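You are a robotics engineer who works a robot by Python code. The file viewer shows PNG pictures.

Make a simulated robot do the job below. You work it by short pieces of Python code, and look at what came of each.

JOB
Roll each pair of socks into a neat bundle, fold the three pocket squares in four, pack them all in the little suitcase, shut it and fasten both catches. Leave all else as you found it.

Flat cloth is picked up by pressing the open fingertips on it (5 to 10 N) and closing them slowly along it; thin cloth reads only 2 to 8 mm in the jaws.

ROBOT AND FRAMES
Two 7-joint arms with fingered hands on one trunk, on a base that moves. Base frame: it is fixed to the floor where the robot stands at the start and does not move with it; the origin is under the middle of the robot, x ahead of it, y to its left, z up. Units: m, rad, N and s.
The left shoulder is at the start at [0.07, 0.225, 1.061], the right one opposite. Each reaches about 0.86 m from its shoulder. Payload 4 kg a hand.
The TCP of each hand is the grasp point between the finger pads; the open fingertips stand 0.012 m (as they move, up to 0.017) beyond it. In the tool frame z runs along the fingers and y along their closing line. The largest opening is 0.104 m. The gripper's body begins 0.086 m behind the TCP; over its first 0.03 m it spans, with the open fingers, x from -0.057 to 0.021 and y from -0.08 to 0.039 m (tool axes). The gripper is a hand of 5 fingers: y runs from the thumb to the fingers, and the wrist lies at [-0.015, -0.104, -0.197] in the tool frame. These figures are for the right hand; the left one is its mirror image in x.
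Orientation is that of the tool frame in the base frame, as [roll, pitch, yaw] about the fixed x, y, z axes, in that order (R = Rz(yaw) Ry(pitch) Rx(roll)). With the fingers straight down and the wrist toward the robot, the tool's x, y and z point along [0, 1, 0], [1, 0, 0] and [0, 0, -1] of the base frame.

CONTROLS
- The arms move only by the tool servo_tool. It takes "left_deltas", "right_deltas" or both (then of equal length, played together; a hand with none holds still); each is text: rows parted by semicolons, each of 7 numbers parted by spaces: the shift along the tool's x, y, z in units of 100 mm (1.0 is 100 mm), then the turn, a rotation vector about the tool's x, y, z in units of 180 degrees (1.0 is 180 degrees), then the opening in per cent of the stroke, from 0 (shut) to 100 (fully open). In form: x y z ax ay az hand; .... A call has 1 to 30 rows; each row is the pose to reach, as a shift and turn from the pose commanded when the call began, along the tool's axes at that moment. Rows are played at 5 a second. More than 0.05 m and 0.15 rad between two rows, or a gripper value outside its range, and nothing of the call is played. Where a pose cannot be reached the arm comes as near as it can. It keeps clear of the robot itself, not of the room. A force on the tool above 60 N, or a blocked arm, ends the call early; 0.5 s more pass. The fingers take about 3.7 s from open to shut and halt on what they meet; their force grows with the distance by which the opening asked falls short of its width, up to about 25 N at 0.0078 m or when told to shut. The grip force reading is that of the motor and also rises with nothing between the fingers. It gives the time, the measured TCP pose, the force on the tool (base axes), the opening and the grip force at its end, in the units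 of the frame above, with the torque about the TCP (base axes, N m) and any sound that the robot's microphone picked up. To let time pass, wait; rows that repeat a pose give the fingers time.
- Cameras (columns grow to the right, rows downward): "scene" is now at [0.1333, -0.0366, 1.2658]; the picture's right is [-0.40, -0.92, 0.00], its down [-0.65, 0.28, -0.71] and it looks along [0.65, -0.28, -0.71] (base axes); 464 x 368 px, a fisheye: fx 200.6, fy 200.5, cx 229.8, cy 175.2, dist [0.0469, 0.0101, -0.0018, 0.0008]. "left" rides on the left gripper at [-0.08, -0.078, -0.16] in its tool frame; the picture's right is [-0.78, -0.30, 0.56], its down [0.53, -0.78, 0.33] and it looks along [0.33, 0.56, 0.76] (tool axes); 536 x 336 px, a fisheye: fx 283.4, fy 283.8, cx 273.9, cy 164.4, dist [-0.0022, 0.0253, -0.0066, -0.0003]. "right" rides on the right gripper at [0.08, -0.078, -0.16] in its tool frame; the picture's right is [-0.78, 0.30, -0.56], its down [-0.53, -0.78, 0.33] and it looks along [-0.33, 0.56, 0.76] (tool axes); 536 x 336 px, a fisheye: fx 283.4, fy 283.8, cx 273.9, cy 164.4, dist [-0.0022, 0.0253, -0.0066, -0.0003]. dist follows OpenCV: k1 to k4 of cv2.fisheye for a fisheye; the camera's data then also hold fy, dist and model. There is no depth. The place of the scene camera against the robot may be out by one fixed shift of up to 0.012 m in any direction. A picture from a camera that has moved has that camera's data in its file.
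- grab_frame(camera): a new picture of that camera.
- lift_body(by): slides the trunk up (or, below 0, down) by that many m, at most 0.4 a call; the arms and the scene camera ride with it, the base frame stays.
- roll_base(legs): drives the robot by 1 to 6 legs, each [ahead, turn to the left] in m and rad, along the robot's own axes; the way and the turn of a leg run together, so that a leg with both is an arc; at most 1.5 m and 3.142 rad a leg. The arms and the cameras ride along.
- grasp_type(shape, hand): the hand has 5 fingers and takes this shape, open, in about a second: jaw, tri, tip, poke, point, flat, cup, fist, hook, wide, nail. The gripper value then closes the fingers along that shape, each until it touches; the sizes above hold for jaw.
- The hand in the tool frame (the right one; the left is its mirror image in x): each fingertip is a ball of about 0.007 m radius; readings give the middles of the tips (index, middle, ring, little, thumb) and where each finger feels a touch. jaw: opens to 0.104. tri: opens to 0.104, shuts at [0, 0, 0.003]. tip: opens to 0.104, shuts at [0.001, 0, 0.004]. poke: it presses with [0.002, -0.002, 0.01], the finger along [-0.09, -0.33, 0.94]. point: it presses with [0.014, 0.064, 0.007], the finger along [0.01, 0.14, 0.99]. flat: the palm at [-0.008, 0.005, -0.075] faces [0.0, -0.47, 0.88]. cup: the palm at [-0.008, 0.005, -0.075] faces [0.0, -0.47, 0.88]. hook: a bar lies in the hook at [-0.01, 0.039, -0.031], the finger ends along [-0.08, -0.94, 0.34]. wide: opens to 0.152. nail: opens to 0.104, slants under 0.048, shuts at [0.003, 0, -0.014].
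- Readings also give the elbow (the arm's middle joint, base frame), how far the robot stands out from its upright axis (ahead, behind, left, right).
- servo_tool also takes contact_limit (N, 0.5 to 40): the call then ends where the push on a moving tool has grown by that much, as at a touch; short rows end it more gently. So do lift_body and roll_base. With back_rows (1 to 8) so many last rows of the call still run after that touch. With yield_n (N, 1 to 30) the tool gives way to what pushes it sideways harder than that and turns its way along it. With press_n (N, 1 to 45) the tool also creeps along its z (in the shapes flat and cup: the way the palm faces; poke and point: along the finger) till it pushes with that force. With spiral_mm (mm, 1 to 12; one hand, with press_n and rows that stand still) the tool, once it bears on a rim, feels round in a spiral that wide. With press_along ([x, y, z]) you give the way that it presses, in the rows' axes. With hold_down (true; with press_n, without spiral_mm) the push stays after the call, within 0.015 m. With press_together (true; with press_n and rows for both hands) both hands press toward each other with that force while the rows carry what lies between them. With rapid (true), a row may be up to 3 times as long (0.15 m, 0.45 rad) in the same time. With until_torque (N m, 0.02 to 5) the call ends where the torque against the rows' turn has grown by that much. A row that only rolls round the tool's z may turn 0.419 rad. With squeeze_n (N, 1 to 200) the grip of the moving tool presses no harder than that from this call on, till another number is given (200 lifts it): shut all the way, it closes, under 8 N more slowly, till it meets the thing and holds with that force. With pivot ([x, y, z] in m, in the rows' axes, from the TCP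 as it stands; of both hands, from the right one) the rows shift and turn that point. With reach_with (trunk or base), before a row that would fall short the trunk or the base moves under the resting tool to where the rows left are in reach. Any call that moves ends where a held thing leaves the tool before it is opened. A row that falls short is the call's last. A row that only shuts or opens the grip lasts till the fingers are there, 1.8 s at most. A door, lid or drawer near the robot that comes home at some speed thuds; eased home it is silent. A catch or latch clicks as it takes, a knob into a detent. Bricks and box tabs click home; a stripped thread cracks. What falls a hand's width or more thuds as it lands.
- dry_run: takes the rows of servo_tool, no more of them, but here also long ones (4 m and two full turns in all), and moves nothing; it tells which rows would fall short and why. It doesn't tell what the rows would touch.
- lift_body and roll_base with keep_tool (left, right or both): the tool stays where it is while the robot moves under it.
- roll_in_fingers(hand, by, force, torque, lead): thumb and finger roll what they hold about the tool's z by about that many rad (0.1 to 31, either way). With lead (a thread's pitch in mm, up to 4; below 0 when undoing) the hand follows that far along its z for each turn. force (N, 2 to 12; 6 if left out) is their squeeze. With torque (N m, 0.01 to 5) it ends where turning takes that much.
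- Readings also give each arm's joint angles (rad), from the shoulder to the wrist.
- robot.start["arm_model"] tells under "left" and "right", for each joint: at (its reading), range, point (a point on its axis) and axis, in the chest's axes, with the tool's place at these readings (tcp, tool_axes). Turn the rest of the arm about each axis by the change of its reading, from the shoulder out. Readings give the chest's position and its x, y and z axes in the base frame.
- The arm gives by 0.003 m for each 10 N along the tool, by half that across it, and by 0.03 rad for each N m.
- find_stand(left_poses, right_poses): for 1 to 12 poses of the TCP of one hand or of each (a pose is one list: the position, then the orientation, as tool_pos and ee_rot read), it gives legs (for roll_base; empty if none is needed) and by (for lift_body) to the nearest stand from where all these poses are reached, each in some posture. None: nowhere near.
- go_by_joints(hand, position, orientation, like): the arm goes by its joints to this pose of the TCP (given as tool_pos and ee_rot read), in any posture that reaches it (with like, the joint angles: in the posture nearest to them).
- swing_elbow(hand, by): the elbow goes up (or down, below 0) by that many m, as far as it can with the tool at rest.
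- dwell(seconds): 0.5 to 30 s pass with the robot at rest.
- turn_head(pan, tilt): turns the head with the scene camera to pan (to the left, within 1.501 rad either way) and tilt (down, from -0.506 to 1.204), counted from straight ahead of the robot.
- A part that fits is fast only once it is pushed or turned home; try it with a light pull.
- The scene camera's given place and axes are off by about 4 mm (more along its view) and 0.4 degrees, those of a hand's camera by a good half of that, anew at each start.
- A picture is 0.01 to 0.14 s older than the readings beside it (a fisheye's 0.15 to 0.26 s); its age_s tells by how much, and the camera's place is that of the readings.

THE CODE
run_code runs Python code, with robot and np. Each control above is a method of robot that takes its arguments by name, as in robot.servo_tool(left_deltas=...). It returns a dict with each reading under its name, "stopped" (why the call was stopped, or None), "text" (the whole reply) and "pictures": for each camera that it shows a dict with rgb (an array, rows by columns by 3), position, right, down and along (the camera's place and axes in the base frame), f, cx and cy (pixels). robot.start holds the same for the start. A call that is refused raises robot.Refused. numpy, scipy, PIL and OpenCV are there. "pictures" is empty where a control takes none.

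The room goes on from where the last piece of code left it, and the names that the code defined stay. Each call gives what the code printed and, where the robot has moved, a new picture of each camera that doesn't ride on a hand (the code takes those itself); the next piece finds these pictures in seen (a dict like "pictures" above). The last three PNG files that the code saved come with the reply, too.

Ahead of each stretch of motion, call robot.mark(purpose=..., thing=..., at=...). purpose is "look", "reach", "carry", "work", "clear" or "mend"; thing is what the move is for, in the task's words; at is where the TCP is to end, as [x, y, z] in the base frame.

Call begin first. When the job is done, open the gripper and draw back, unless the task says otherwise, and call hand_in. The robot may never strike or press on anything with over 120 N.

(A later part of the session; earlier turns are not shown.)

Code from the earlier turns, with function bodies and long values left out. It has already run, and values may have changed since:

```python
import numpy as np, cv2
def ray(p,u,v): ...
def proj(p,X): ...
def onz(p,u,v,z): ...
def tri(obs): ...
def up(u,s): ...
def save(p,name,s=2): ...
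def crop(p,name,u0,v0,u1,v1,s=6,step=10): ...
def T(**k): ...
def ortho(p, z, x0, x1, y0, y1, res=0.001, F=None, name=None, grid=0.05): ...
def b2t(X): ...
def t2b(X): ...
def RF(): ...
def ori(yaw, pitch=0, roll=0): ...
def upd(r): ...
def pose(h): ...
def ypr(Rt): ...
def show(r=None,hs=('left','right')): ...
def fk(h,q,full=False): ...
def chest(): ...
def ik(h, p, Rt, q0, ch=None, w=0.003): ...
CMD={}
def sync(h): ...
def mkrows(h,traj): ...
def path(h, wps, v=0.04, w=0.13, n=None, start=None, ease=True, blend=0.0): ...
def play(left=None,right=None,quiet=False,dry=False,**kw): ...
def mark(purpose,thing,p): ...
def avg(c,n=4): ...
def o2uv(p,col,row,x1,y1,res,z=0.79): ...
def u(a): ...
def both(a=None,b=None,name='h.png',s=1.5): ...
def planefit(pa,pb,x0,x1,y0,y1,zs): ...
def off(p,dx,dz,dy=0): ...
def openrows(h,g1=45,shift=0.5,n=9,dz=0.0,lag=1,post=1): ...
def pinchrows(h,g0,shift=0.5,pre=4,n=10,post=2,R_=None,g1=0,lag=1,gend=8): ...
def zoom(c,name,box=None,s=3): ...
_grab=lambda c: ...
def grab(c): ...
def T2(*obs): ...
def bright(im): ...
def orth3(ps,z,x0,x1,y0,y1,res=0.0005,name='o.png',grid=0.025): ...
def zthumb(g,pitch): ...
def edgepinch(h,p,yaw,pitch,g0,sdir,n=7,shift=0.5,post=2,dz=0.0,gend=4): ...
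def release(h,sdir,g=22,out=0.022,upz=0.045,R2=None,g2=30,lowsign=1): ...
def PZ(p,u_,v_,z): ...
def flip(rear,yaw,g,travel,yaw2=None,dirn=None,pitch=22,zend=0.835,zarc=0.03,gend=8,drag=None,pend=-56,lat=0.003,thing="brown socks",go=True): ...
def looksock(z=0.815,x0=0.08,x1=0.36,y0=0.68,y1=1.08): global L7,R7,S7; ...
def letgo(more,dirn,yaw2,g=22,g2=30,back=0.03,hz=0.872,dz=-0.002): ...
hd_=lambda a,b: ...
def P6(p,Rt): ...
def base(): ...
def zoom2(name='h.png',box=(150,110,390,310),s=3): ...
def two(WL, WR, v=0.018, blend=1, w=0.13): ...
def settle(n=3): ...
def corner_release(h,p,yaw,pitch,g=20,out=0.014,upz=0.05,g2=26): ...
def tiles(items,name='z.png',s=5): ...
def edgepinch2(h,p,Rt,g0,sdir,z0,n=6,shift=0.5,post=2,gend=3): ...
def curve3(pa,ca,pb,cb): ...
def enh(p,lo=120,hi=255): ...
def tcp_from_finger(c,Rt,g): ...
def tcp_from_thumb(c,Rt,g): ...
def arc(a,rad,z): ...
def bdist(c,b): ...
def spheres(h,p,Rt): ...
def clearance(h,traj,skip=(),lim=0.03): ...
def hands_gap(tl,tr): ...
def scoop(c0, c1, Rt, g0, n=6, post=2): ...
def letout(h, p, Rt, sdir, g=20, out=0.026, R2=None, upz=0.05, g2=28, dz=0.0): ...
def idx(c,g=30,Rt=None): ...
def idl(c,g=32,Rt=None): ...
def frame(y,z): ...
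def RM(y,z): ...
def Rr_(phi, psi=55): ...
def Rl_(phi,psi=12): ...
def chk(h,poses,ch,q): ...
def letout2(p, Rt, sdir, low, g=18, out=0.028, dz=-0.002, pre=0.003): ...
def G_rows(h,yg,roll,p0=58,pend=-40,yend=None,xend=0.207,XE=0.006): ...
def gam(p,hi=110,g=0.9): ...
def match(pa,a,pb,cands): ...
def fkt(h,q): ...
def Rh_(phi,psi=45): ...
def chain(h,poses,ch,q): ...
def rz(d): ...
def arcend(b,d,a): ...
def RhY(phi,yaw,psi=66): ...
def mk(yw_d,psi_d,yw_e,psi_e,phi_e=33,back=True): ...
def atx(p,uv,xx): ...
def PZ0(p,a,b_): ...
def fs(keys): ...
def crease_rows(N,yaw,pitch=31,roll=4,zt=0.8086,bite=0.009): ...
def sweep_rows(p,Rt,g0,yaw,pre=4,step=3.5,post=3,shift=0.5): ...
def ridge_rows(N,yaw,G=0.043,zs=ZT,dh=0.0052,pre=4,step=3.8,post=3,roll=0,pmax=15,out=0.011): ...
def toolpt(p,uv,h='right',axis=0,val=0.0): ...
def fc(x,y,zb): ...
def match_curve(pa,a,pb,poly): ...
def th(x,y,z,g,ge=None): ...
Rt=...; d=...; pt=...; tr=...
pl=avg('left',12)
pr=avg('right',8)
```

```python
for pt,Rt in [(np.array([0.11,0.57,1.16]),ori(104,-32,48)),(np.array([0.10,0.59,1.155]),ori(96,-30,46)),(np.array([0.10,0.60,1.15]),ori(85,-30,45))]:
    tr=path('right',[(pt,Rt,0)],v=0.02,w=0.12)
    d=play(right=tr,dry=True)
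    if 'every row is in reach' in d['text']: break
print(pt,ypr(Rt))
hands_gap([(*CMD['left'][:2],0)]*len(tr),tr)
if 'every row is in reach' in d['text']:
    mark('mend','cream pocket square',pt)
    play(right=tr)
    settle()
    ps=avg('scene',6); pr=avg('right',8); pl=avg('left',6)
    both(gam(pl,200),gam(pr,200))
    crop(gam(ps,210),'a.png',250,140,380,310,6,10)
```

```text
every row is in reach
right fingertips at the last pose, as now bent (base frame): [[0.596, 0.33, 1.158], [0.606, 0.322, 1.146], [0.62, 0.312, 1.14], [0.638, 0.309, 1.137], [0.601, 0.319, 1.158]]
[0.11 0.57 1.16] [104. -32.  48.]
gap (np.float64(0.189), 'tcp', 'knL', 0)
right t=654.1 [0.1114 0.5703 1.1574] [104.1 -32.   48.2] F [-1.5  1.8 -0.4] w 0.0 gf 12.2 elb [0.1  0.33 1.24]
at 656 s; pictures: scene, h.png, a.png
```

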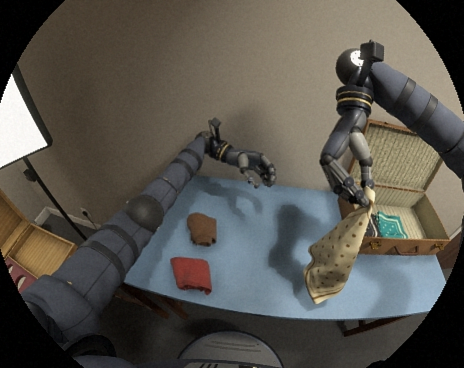

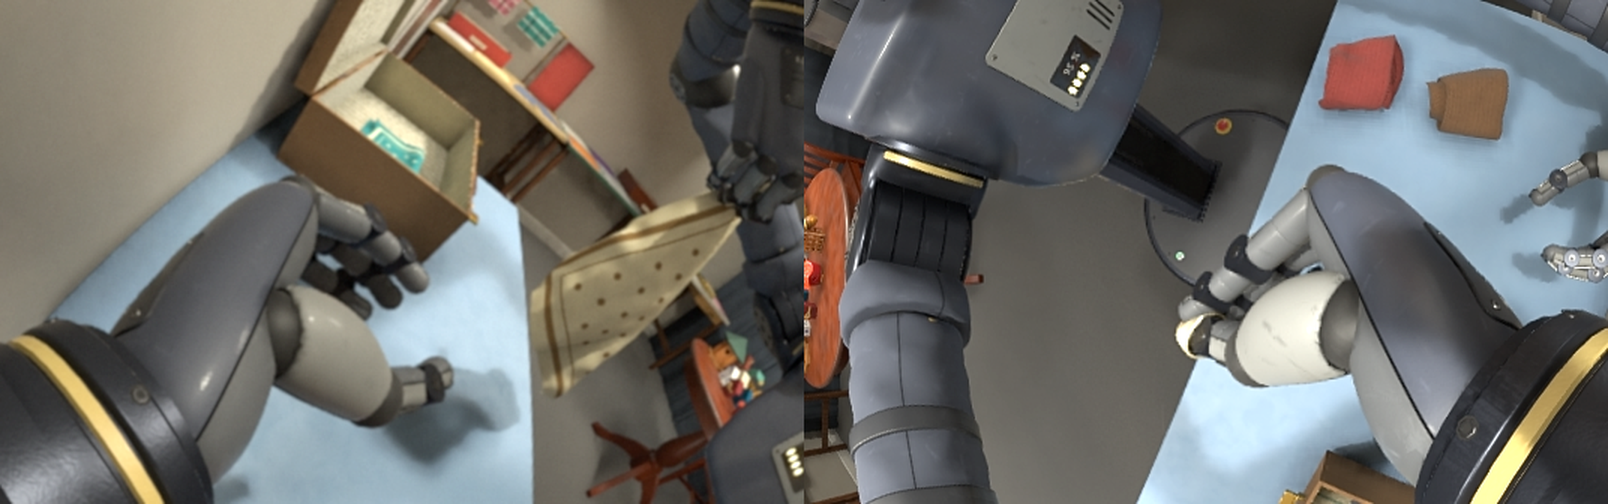

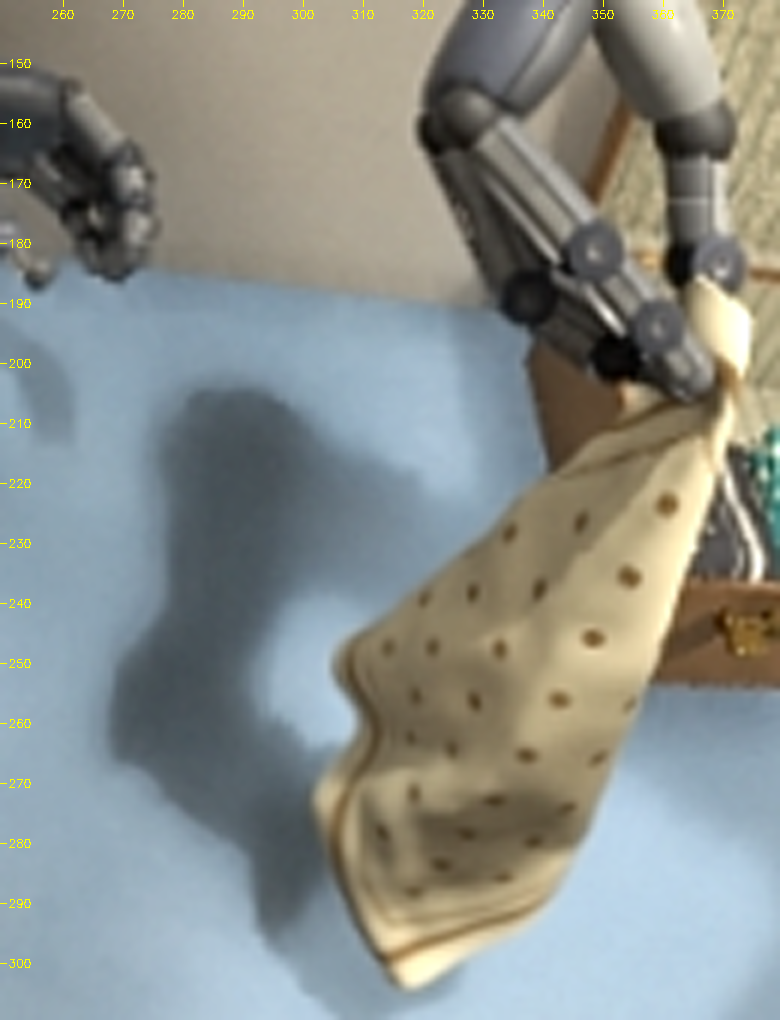

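```python
pl=avg('left',12); ps=avg('scene',12)
crop(gam(pl,170),'b.png',335,120,505,280,6,10)
crop(gam(ps,210),'a.png',295,195,380,310,9,10)
```

```text
at 658 s; pictures: b.png, a.png
```

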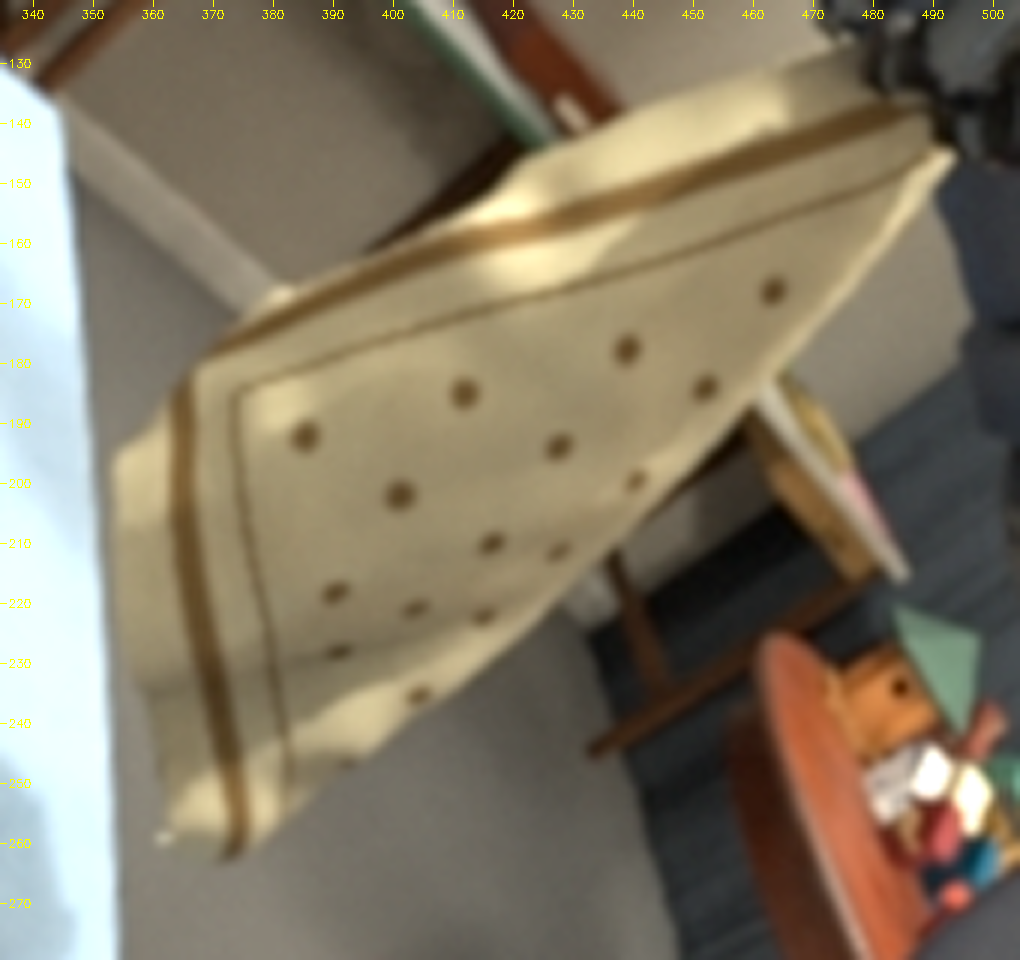

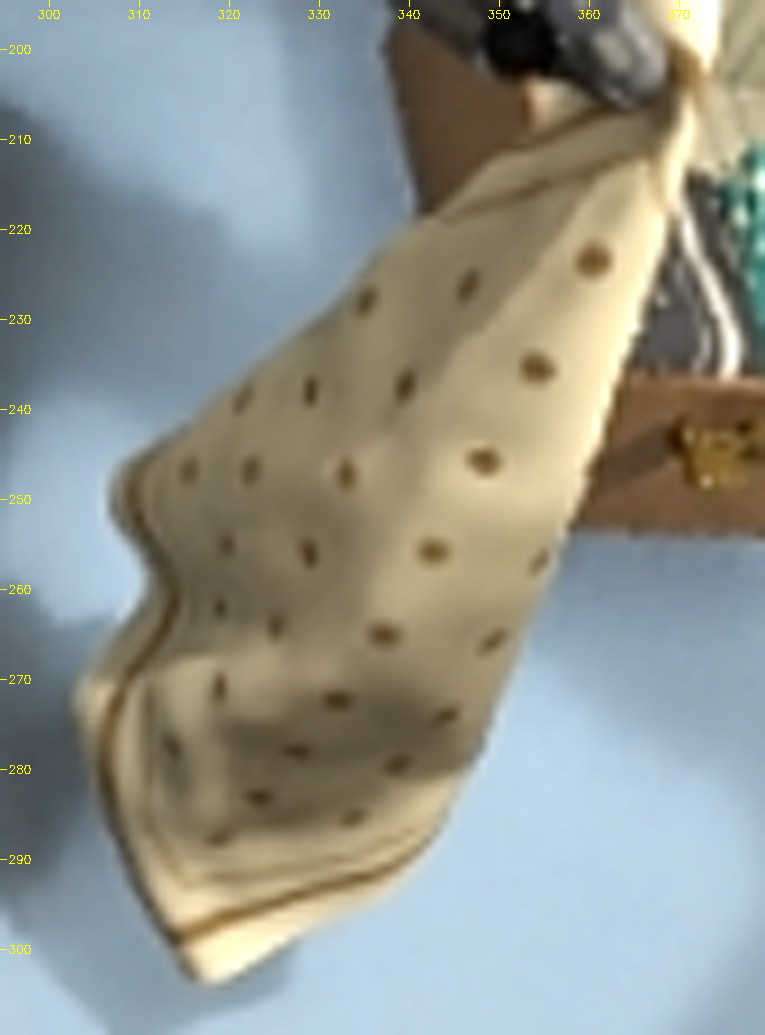

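```python
prs=[((463.5,168),(346.5,226)),((439,178),(335,228)),((452,184),(339.5,237.5)),((427.5,194),(329,238)),((416.5,210),(322.5,247)),((401,202),(321.5,239)),((390.5,218),(315.5,247)),((440.5,199.5),(333,247))]
Xs=[T2((pl,*a),(ps,*b_)) for a,b_ in prs]
o=b2t(pl['position']); print(o)
def onray(uv,refs):
    dv=PZ0(pl,*uv)-o; dv/=np.linalg.norm(dv)
    ts=np.linspace(0.2,0.6,801); 
    cost=[sum((np.linalg.norm(o+dv*t-X)-L)**2 for X,L in refs) for t in ts]
    idx=[i for i in range(1,800) if cost[i]<cost[i-1] and cost[i]<cost[i+1]]
    return [((o+dv*ts[i]).round(4),round(np.sqrt(cost[i]),4)) for i in idx]
sp=np.linalg.norm(Xs[0]-Xs[1]); print(sp,np.linalg.norm(Xs[2]-Xs[3]),np.linalg.norm(Xs[3]-Xs[5]))
print(onray((412,185),[(Xs[1],0.0385),(Xs[3],0.0272),(Xs[5],0.0272)]))
print(onray((385.5,192.5),[(Xs[6],0.0385),(Xs[5],0.0272)]))
```

```text
[0.1073 0.5719 1.0858] [0.0006 0.0006]
[0.1257 0.578  1.0531] [0.0001 0.0001]
[0.0998 0.5756 1.0599] [0.0003 0.0003]
[0.1185 0.5818 1.0277] [0.0003 0.0003]
[0.1115 0.5874 1.0027] [0.0006 0.0006]
[0.1365 0.5839 0.995 ] [0.0008 0.0008]
[0.1296 0.5903 0.9704] [0.0009 0.0009]
[0.0935 0.5797 1.0347] [0.0001 0.0001]
[0.37889725 0.85597402 1.1076    ]
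0.03803060104690669 0.037725500060402664 0.03742129901984361
[(array([0.1446, 0.5783, 1.0211]), np.float64(0.0015)), (array([0.1345, 0.5664, 1.0173]), np.float64(0.0029))]
[(array([0.1617, 0.5787, 0.9895]), np.float64(0.0011)), (array([0.1485, 0.5619, 0.9824]), np.float64(0.0025))]
at 658 s; pictures: none, as the robot has not moved
```

```python
for d0 in (np.array([0.1617,0.5787,0.9895]),np.array([0.1555,0.571,0.986])):
    r1=onray((374,184.5),[(d0,0.0185)]); print('thin',r1)
    for X,_ in r1:
        print('   stripe',onray((365,180.5),[(X,0.0205)]))
for uv in ((353.5,197),(353.5,215),(359,235),(381,167),(420,147)):
    dv=PZ0(pl,*uv)-o
    print(uv,[(o+dv*(yy-o[1])/dv[1]).round(3) for yy in (0.59,0.57,0.55)])
```

```text
thin [(array([0.1786, 0.5726, 0.9851]), np.float64(0.0)), (array([0.1753, 0.568 , 0.9831]), np.float64(0.0))]
   stripe [(array([0.1976, 0.5809, 0.9852]), np.float64(0.0002)), (array([0.1808, 0.5554, 0.9739]), np.float64(0.0001))]
   stripe [(array([0.1942, 0.5758, 0.9829]), np.float64(0.0001)), (array([0.178 , 0.5511, 0.972 ]), np.float64(0.0001))]
thin [(array([0.1713, 0.5622, 0.9807]), np.float64(0.0003))]
   stripe [(array([0.1903, 0.5699, 0.9803]), np.float64(0.0)), (array([0.1741, 0.5453, 0.9693]), np.float64(0.0001))]
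(353.5, 197) [array([0.195, 0.59 , 0.962]), array([0.181, 0.57 , 0.951]), array([0.167, 0.55 , 0.94 ])]
(353.5, 215) [array([0.172, 0.59 , 0.941]), array([0.156, 0.57 , 0.928]), array([0.141, 0.55 , 0.916])]
(359, 235) [array([0.137, 0.59 , 0.92 ]), array([0.119, 0.57 , 0.905]), array([0.101, 0.55 , 0.891])]
(381, 167) [array([0.204, 0.59 , 1.015]), array([0.191, 0.57 , 1.008]), array([0.178, 0.55 , 1.001])]
(420, 147) [array([0.191, 0.59 , 1.064]), array([0.177, 0.57 , 1.061]), array([0.163, 0.55 , 1.057])]
at 658 s; pictures: none, as the robot has not moved
```

```python
ok=False
for ywR,pitR in ((128,-20),(122,-20),(116,-20),(110,-22)):
    ptR=np.array([0.085,0.66,1.16]); RtR=ori(ywR,pitR,48)
    tr=path('right',[(ptR,RtR,0)],n=9)
    gp=ptR+rz(ywR-104).apply(np.array([0.185,0.56,0.973])-np.array([0.1114,0.5703,1.1574]))
    RL1=ori(-68,0,-84); preL=gp+u(22)*0.07
    tl=path('left',[(preL,RL1,55)],n=9)
    d=play(left=tl,right=tr,dry=True)
    print(ywR,gp.round(3),preL.round(3))
    if 'every row is in reach' in d['text']: ok=True; break
hands_gap(tl,tr)
if ok:
    mark('mend','cream pocket square',preL)
    play(left=tl,right=tr)
    settle()
    ps=avg('scene',8); pr=avg('right',6); pl=avg('left',8)
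    both(gam(pl,200),gam(pr,200))
    crop(gam(ps,210),'a.png',230,170,370,330,6,10)
```

```text
every row is in reach
left fingertips at the last pose, as now bent (base frame): [[0.748, 0.393, 0.982], [0.75, 0.392, 0.965], [0.755, 0.392, 0.949], [0.769, 0.391, 0.935], [0.748, 0.44, 0.976]]
right fingertips at the last pose, as now bent (base frame): [[0.603, 0.421, 1.158], [0.614, 0.419, 1.146], [0.631, 0.417, 1.138], [0.649, 0.423, 1.135], [0.612, 0.413, 1.156]]
128 [0.156 0.681 0.976] [0.221 0.707 0.976]
gap (np.float64(0.167), 'tcp', 'knL', 5)
left t=660.3 [0.2202 0.7071 0.9761] [-68.    0.1 -84. ] F [1.4 0.1 2.4] w 0.056 gf 0.1 elb [0.08 1.   0.96]
right t=660.3 [0.0871 0.66   1.1578] [128.  -19.8  48.5] F [-0.9 -1.3 -0.2] w 0.0 gf 12.1 elb [0.14 0.43 1.23]
at 662 s; pictures: scene, h.png, a.png
```

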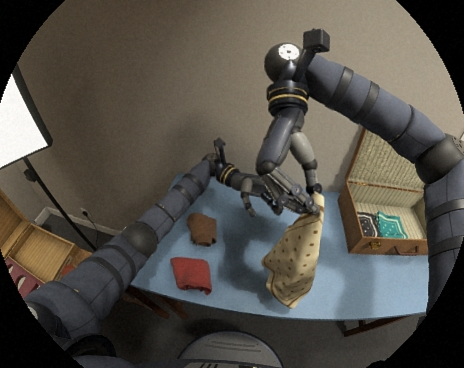

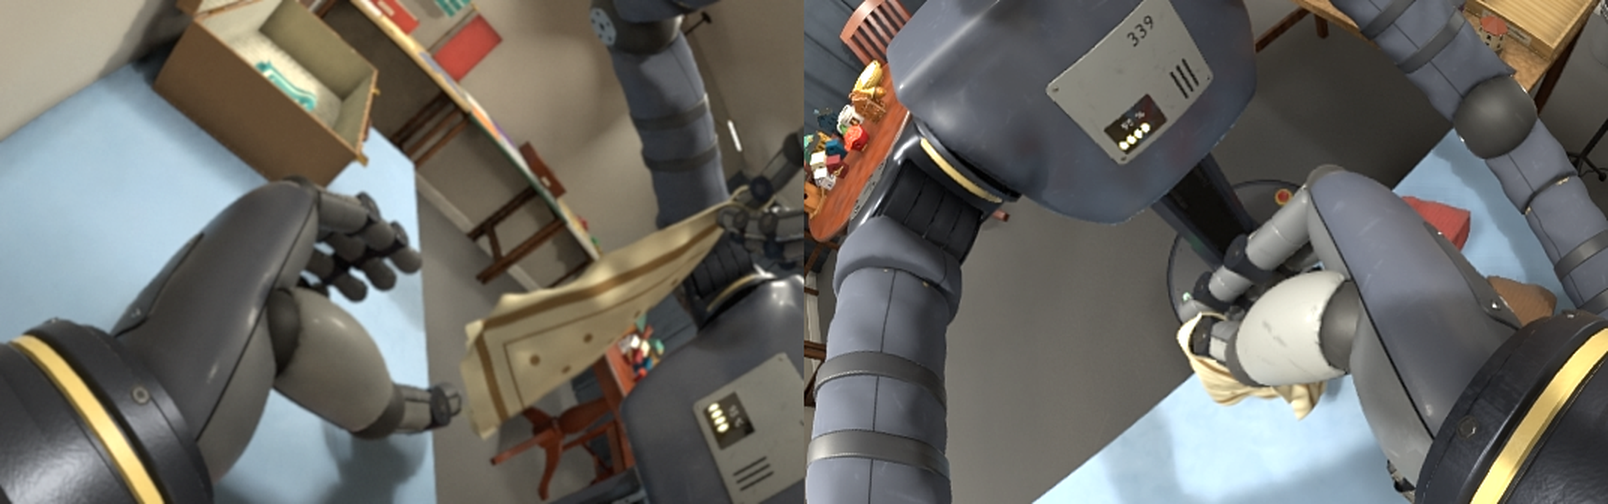

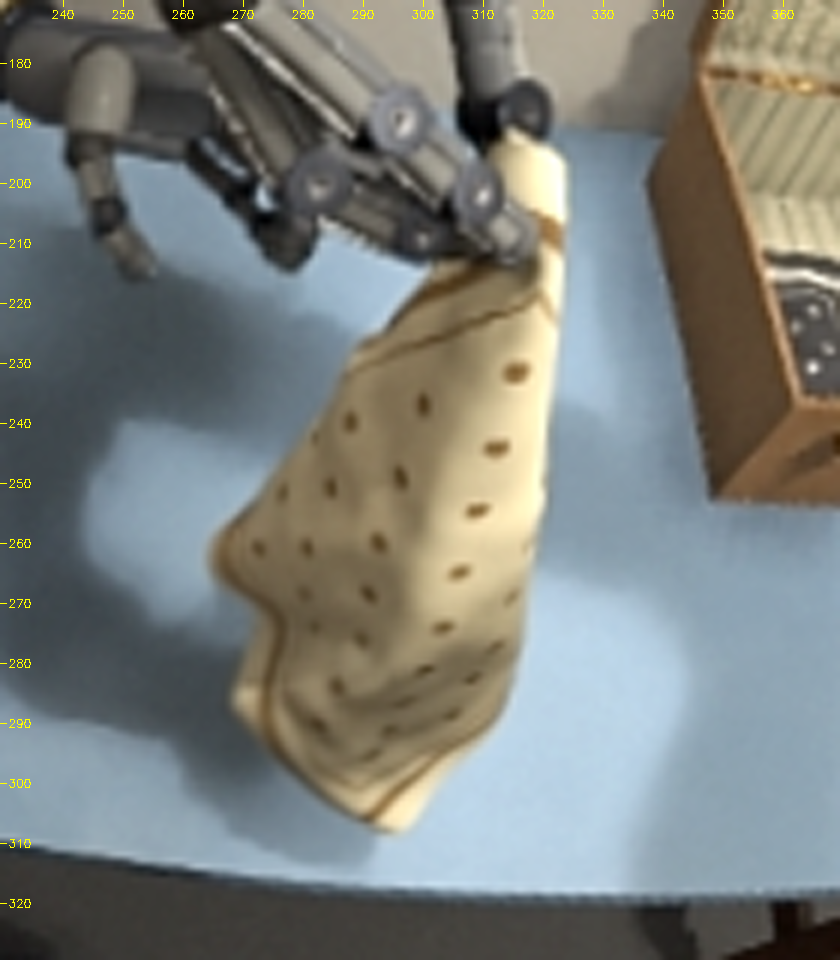

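```python
pl=avg('left',14); pr=avg('right',10)
crop(gam(pl,170),'b.png',290,150,450,305,7,10)
crop(gam(pr,220),'c.png',240,200,370,300,8,10)
```

```text
at 664 s; pictures: b.png, c.png
```

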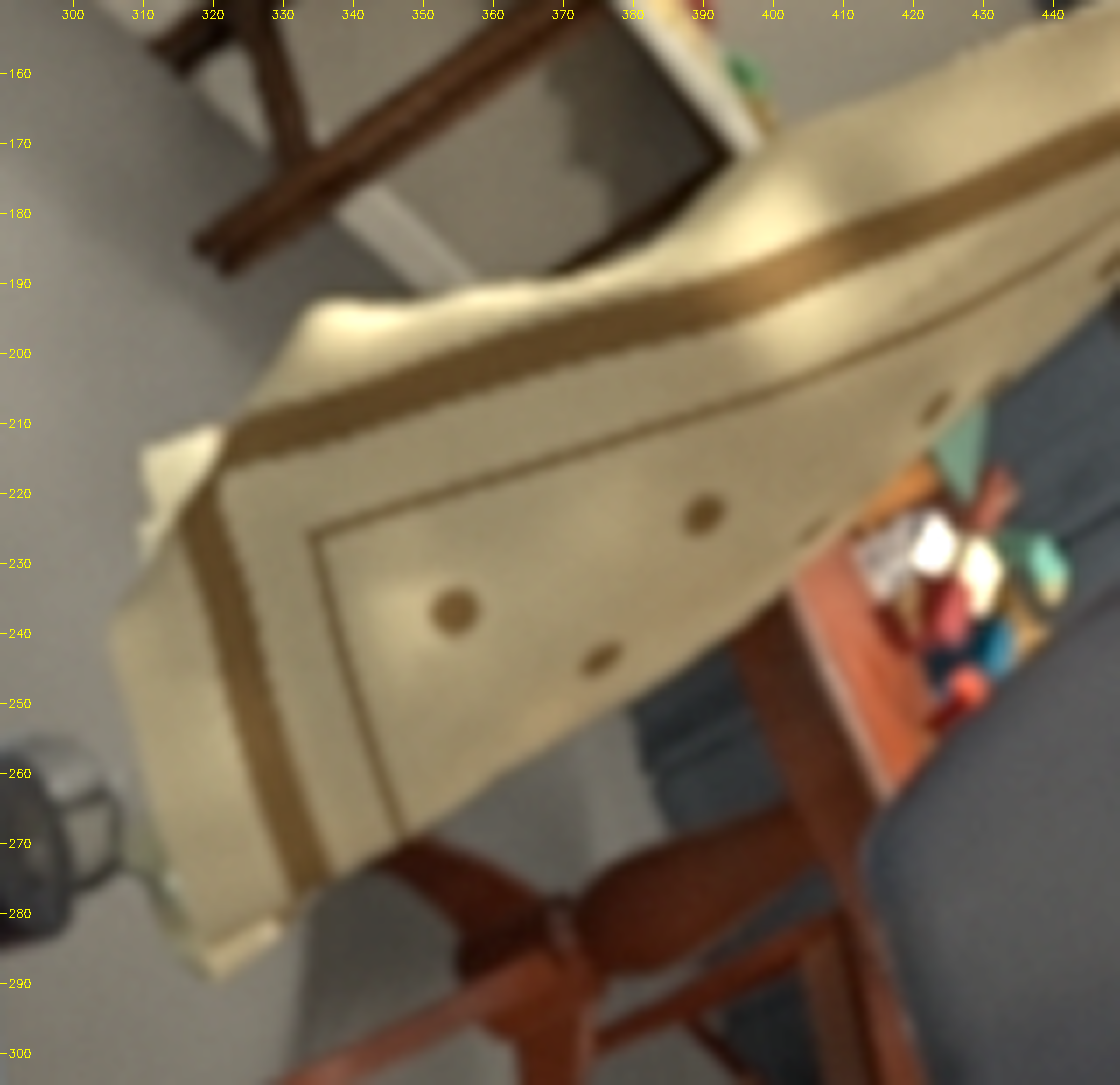

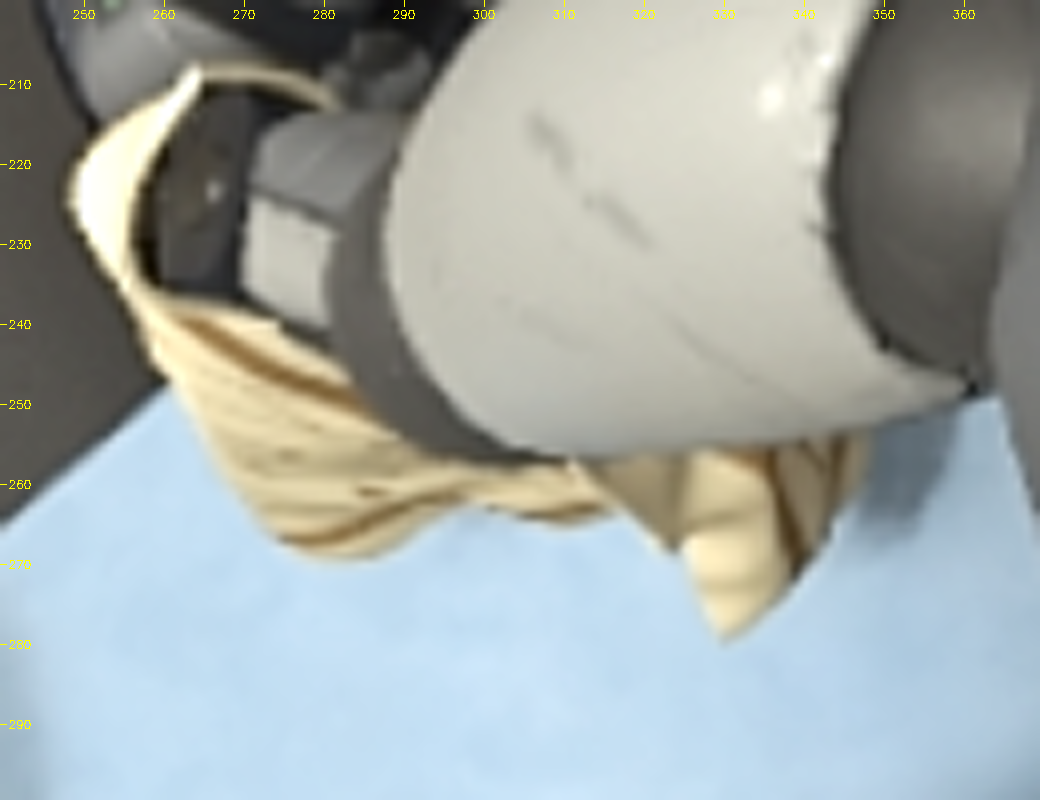

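```python
print('ear top'); T2((pr,330,280),(pl,334,193))
print('stripe end'); T2((pr,339,272),(pl,323,212))
print('thin'); T2((pr,344,262),(pl,334,226))
print('edge kink'); T2((pr,324,267),(pl,384,181)); T2((pr,311,257),(pl,400,168))
print('dots'); T2((pl,423,208),(ps,288,240)); T2((pl,375.5,244),(ps,276.5,251.5)); T2((pl,390,223),(ps,282,242.5))
o=b2t(pl['position']); print(o)
for uv in ((310,214),(305,238),(321,289)):
    dv=PZ0(pl,*uv)-o
    for zz in (0.97,0.955,0.94,0.925):
        X=o+dv*(zz-o[2])/dv[2]; print(uv,X.round(3),np.round(proj(pr,t2b(X)),0),np.round(proj(ps,t2b(X)),0))
```

```text
ear top
[0.1448 0.6392 0.9862] [0.0008 0.0008]
stripe end
[0.1442 0.6524 0.9688] [0.0008 0.0008]
thin
[0.1377 0.6674 0.973 ] [0.0012 0.0012]
edge kink
[0.1306 0.6501 1.0342] [0.0006 0.0006]
[0.1192 0.645  1.053 ] [0.0062 0.0062]
dots
[0.0913 0.6736 1.0507] [0.0004 0.0004]
[0.0968 0.6843 0.993 ] [0.0006 0.0006]
[0.1055 0.6777 1.0168] [0.0008 0.0008]
[0.33060201 0.83636433 1.0731    ]
(310, 214) [0.171 0.671 0.97 ] [363. 278.] [282. 229.]
(310, 214) [0.147 0.647 0.955] [338. 277.] [290. 242.]
(310, 214) [0.124 0.623 0.94 ] [315. 275.] [299. 254.]
(310, 214) [0.101 0.598 0.925] [294. 273.] [307. 266.]
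(305, 238) [0.184 0.704 0.97 ] [389. 267.] [268. 223.]
(305, 238) [0.162 0.685 0.955] [367. 265.] [275. 235.]
(305, 238) [0.141 0.665 0.94 ] [346. 263.] [281. 246.]
(305, 238) [0.119 0.646 0.925] [327. 261.] [288. 258.]
(321, 289) [0.172 0.745 0.97 ] [407. 238.] [250. 224.]
(321, 289) [0.149 0.732 0.955] [386. 234.] [254. 237.]
(321, 289) [0.126 0.719 0.94 ] [368. 230.] [259. 249.]
(321, 289) [0.103 0.705 0.925] [350. 226.] [263. 261.]
at 664 s; pictures: none, as the robot has not moved
```

```python
RLg=ori(-82,0,-86)
def fl_(x,y,z,g): return (tcp_from_finger(np.array([x,y,z]),RLg,g),RLg,g)
W=[fl_(0.185,0.620,0.972,54),fl_(0.150,0.613,0.970,52),fl_(0.122,0.624,0.970,50),fl_(0.110,0.648,0.970,42),fl_(0.112,0.662,0.970,32)]
tl=path('left',W,v=0.016,blend=1)
hands_gap(tl,[(*CMD['right'][:2],0)]*len(tl))
d=play(left=tl,dry=True)
if 'every row is in reach' in d['text']:
    mark('mend','cream pocket square',W[-1][0])
    play(left=tl)
    settle()
    ps=avg('scene',8); pr=avg('right',8); pl=avg('left',10)
    crop(gam(pl,170),'b.png',220,130,400,300,6,10)
    crop(gam(pr,220),'c.png',250,210,400,320,7,10)
    crop(gam(ps,210),'a.png',230,190,340,320,7,10)
```

```text
gap (np.float64(0.121), 'cam', 'knL', 10)
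every row is in reach
left fingertips at the last pose, as now bent (base frame): [[0.631, 0.401, 0.977], [0.632, 0.401, 0.96], [0.637, 0.399, 0.944], [0.649, 0.394, 0.929], [0.648, 0.471, 0.971]]
left t=666.7 [0.1116 0.6864 0.9703] [-82.1   0.  -85.8] F [1.5 0.9 0.2] w 0.034 gf 10.0 elb [0.05 1.01 0.93]
at 668 s; pictures: scene, b.png, c.png, a.png
```

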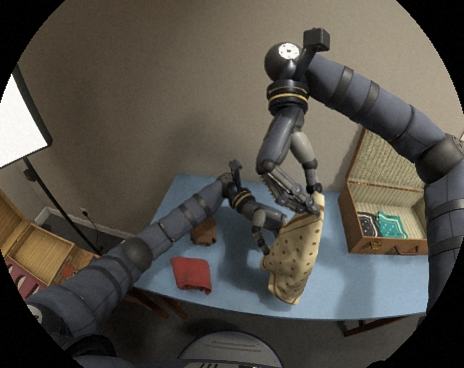

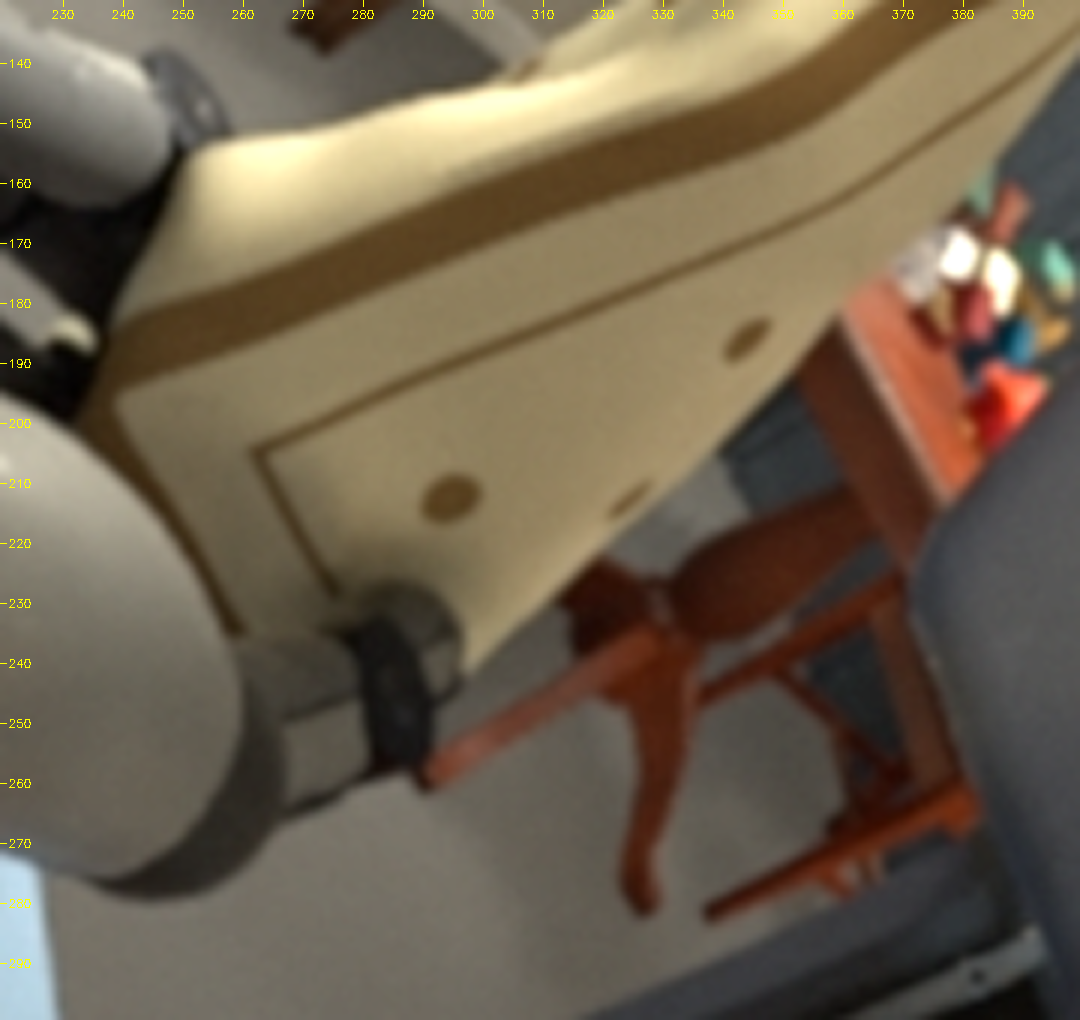

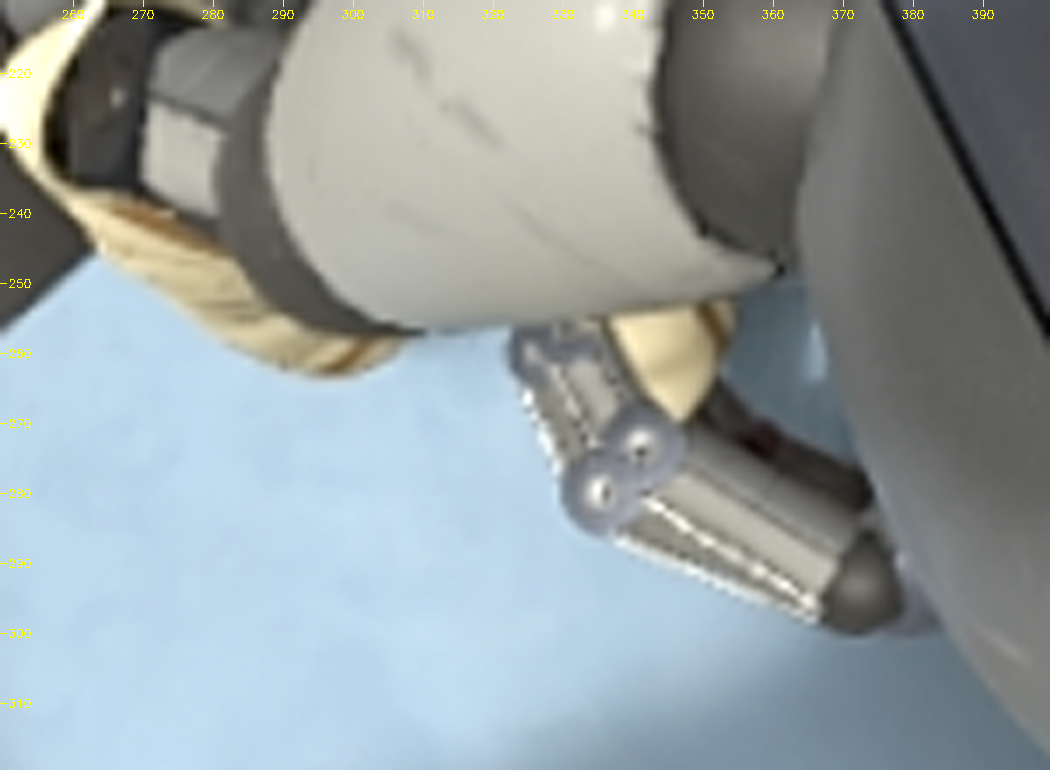

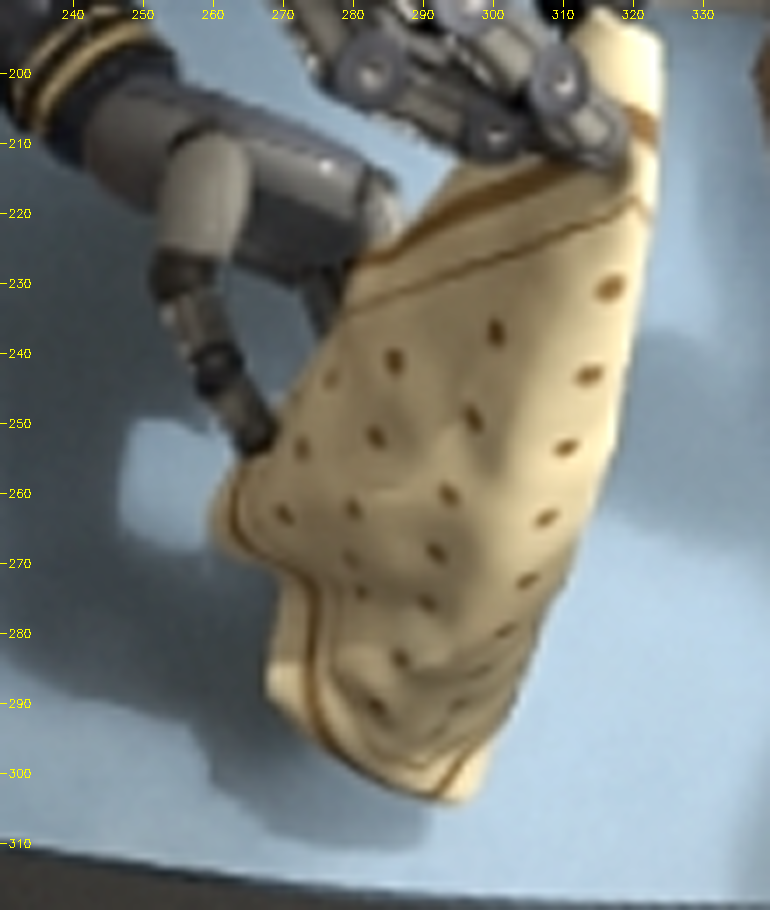

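```python
import inspect
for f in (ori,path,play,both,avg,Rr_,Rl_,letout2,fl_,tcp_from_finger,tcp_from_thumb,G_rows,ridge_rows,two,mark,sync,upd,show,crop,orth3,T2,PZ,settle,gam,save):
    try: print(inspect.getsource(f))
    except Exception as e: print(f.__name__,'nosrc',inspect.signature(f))
show()
pl=avg('left',3); pr=avg('right',3); ps=avg('scene',3)
save(pl,'l.png'); save(pr,'r.png'); save(ps,'s.png')
```

```text
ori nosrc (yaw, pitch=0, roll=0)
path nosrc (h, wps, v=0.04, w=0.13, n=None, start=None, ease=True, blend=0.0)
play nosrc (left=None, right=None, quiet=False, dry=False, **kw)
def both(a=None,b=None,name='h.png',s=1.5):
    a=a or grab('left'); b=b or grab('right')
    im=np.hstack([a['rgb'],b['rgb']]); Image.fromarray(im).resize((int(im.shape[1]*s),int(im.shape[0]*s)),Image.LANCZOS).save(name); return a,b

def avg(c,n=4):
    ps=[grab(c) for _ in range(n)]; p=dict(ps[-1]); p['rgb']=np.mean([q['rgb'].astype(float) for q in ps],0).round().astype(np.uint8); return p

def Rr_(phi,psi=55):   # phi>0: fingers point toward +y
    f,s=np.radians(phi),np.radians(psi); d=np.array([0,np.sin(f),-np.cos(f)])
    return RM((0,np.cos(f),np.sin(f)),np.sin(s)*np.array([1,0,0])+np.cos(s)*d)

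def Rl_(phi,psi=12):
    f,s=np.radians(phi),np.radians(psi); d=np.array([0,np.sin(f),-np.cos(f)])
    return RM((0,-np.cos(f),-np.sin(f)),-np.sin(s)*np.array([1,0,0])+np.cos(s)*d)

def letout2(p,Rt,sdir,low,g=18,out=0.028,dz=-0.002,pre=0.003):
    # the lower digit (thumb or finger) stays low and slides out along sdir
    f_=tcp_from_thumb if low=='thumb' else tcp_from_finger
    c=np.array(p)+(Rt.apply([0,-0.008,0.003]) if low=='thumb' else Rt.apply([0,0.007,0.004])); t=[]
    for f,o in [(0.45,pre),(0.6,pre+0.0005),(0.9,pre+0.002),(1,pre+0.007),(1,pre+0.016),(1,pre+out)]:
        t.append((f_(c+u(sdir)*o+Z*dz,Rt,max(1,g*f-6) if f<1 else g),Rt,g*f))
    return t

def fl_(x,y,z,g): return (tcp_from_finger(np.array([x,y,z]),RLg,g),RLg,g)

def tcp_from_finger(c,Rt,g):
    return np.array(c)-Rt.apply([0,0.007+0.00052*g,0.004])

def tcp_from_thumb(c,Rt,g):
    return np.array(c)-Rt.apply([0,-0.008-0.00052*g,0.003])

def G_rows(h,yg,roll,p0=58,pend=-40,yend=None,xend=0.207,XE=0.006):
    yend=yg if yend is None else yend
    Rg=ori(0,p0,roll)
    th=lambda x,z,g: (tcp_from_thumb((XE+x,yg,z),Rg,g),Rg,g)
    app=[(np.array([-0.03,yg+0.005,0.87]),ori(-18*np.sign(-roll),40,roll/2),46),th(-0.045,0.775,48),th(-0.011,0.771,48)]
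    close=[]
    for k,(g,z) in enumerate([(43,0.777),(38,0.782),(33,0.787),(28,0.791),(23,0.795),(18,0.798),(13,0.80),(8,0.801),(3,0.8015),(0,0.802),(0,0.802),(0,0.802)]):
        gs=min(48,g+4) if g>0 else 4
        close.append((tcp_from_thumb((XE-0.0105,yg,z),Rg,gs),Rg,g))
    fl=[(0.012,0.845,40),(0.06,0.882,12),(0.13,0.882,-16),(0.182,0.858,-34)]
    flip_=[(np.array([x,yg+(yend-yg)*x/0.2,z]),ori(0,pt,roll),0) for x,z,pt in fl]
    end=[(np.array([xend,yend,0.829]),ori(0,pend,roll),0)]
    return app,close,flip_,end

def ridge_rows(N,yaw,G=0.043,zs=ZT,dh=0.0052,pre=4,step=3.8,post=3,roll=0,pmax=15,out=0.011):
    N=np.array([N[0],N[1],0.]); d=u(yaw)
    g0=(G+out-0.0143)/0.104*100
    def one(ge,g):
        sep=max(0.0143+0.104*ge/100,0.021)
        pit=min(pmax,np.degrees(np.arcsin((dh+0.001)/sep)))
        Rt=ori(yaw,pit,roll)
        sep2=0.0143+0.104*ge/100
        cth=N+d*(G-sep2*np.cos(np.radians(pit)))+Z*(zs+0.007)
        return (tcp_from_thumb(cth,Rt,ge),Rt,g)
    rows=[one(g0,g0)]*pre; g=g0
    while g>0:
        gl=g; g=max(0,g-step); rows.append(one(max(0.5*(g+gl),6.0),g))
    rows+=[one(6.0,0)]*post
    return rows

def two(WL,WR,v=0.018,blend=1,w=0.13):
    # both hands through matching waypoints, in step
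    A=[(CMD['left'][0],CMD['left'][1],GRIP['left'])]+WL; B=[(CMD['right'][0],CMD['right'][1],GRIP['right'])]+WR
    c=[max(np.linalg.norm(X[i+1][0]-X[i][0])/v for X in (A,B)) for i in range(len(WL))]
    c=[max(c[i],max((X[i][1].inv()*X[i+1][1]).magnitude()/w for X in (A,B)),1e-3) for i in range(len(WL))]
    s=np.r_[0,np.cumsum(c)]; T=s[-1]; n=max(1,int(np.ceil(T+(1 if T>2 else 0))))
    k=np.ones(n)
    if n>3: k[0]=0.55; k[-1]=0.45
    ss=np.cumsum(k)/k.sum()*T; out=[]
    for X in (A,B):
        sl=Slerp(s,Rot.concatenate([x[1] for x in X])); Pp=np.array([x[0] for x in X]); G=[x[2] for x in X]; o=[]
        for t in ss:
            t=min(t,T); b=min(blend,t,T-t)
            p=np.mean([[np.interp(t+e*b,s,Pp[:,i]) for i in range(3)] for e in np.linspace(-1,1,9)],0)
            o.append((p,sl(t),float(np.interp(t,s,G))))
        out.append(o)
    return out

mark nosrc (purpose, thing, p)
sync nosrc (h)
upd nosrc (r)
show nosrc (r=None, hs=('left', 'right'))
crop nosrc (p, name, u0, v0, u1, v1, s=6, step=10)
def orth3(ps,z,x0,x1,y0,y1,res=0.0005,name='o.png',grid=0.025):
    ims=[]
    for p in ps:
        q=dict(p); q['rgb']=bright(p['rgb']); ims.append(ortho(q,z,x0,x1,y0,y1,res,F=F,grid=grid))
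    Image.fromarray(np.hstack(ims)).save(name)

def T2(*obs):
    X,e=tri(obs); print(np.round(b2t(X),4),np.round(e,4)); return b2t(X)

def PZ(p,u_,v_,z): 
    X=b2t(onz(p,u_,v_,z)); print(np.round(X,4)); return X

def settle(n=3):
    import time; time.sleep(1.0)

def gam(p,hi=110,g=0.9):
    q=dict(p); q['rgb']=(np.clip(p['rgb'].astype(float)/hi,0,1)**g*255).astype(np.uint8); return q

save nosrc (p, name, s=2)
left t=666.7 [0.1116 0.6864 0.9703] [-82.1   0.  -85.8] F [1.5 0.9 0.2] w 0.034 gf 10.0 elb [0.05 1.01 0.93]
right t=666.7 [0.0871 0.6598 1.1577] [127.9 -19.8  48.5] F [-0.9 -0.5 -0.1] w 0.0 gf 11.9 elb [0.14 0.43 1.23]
at 668 s; pictures: l.png, r.png, s.png
```

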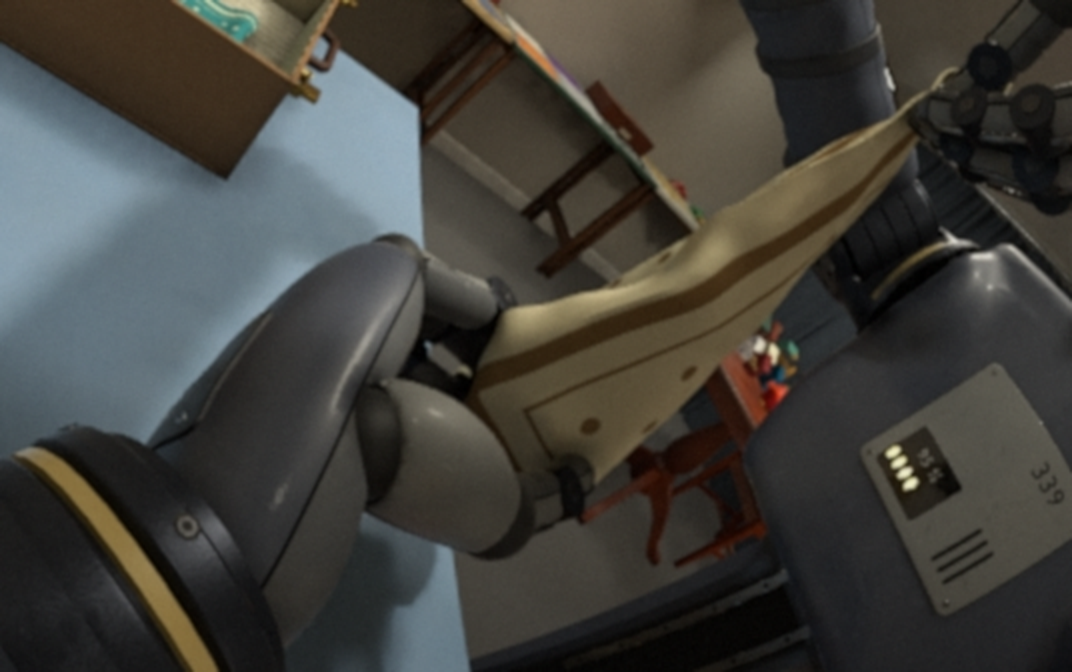

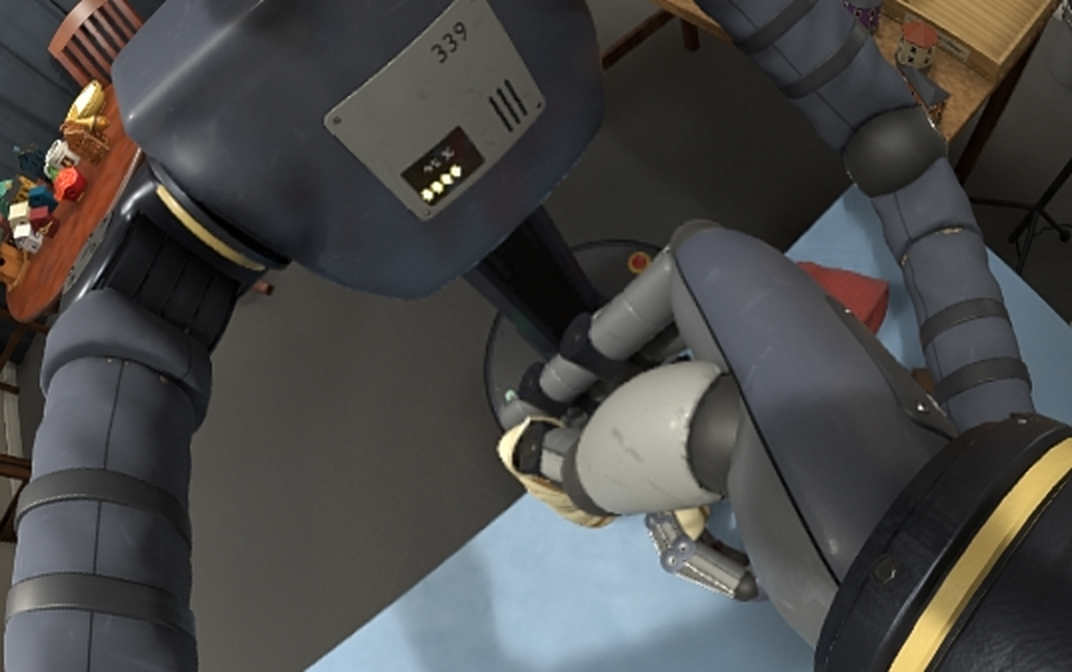

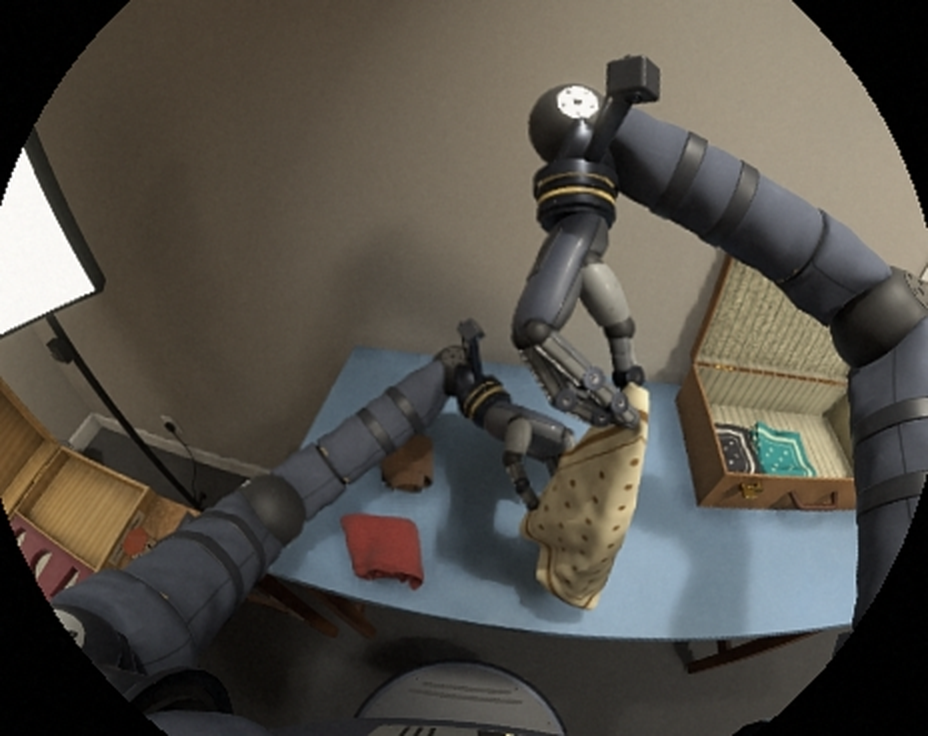

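```python
crop(gam(pl,150),'a.png',180,110,330,270,6,10)
crop(ps,'b.png',235,185,335,315,7,10)
p,Rt=pose('left'); print(p,Rt.as_matrix().round(2))
for nm,loc in dict(idx=[-0.006,0.007+0.00052*32,0.004],mid=[0.011,0.007+0.00052*32,0.004],th=[0,-0.008-0.00052*32,0.003]).items():
    X=p+Rt.apply(loc); print(nm,X.round(3),np.round(proj(pl,t2b(X))),np.round(proj(ps,t2b(X))))
```

```text
[0.11157762 0.68638161 0.9703    ] [[ 0.07  0.14 -0.99]
 [ 0.01 -0.99 -0.14]
 [-1.    0.   -0.07]]
idx [0.11  0.662 0.976] [277. 186.] [286. 250.]
mid [0.112 0.663 0.959] [259. 198.] [284. 253.]
th [0.105 0.71  0.97 ] [291. 250.] [263. 251.]
at 668 s; pictures: a.png, b.png
```

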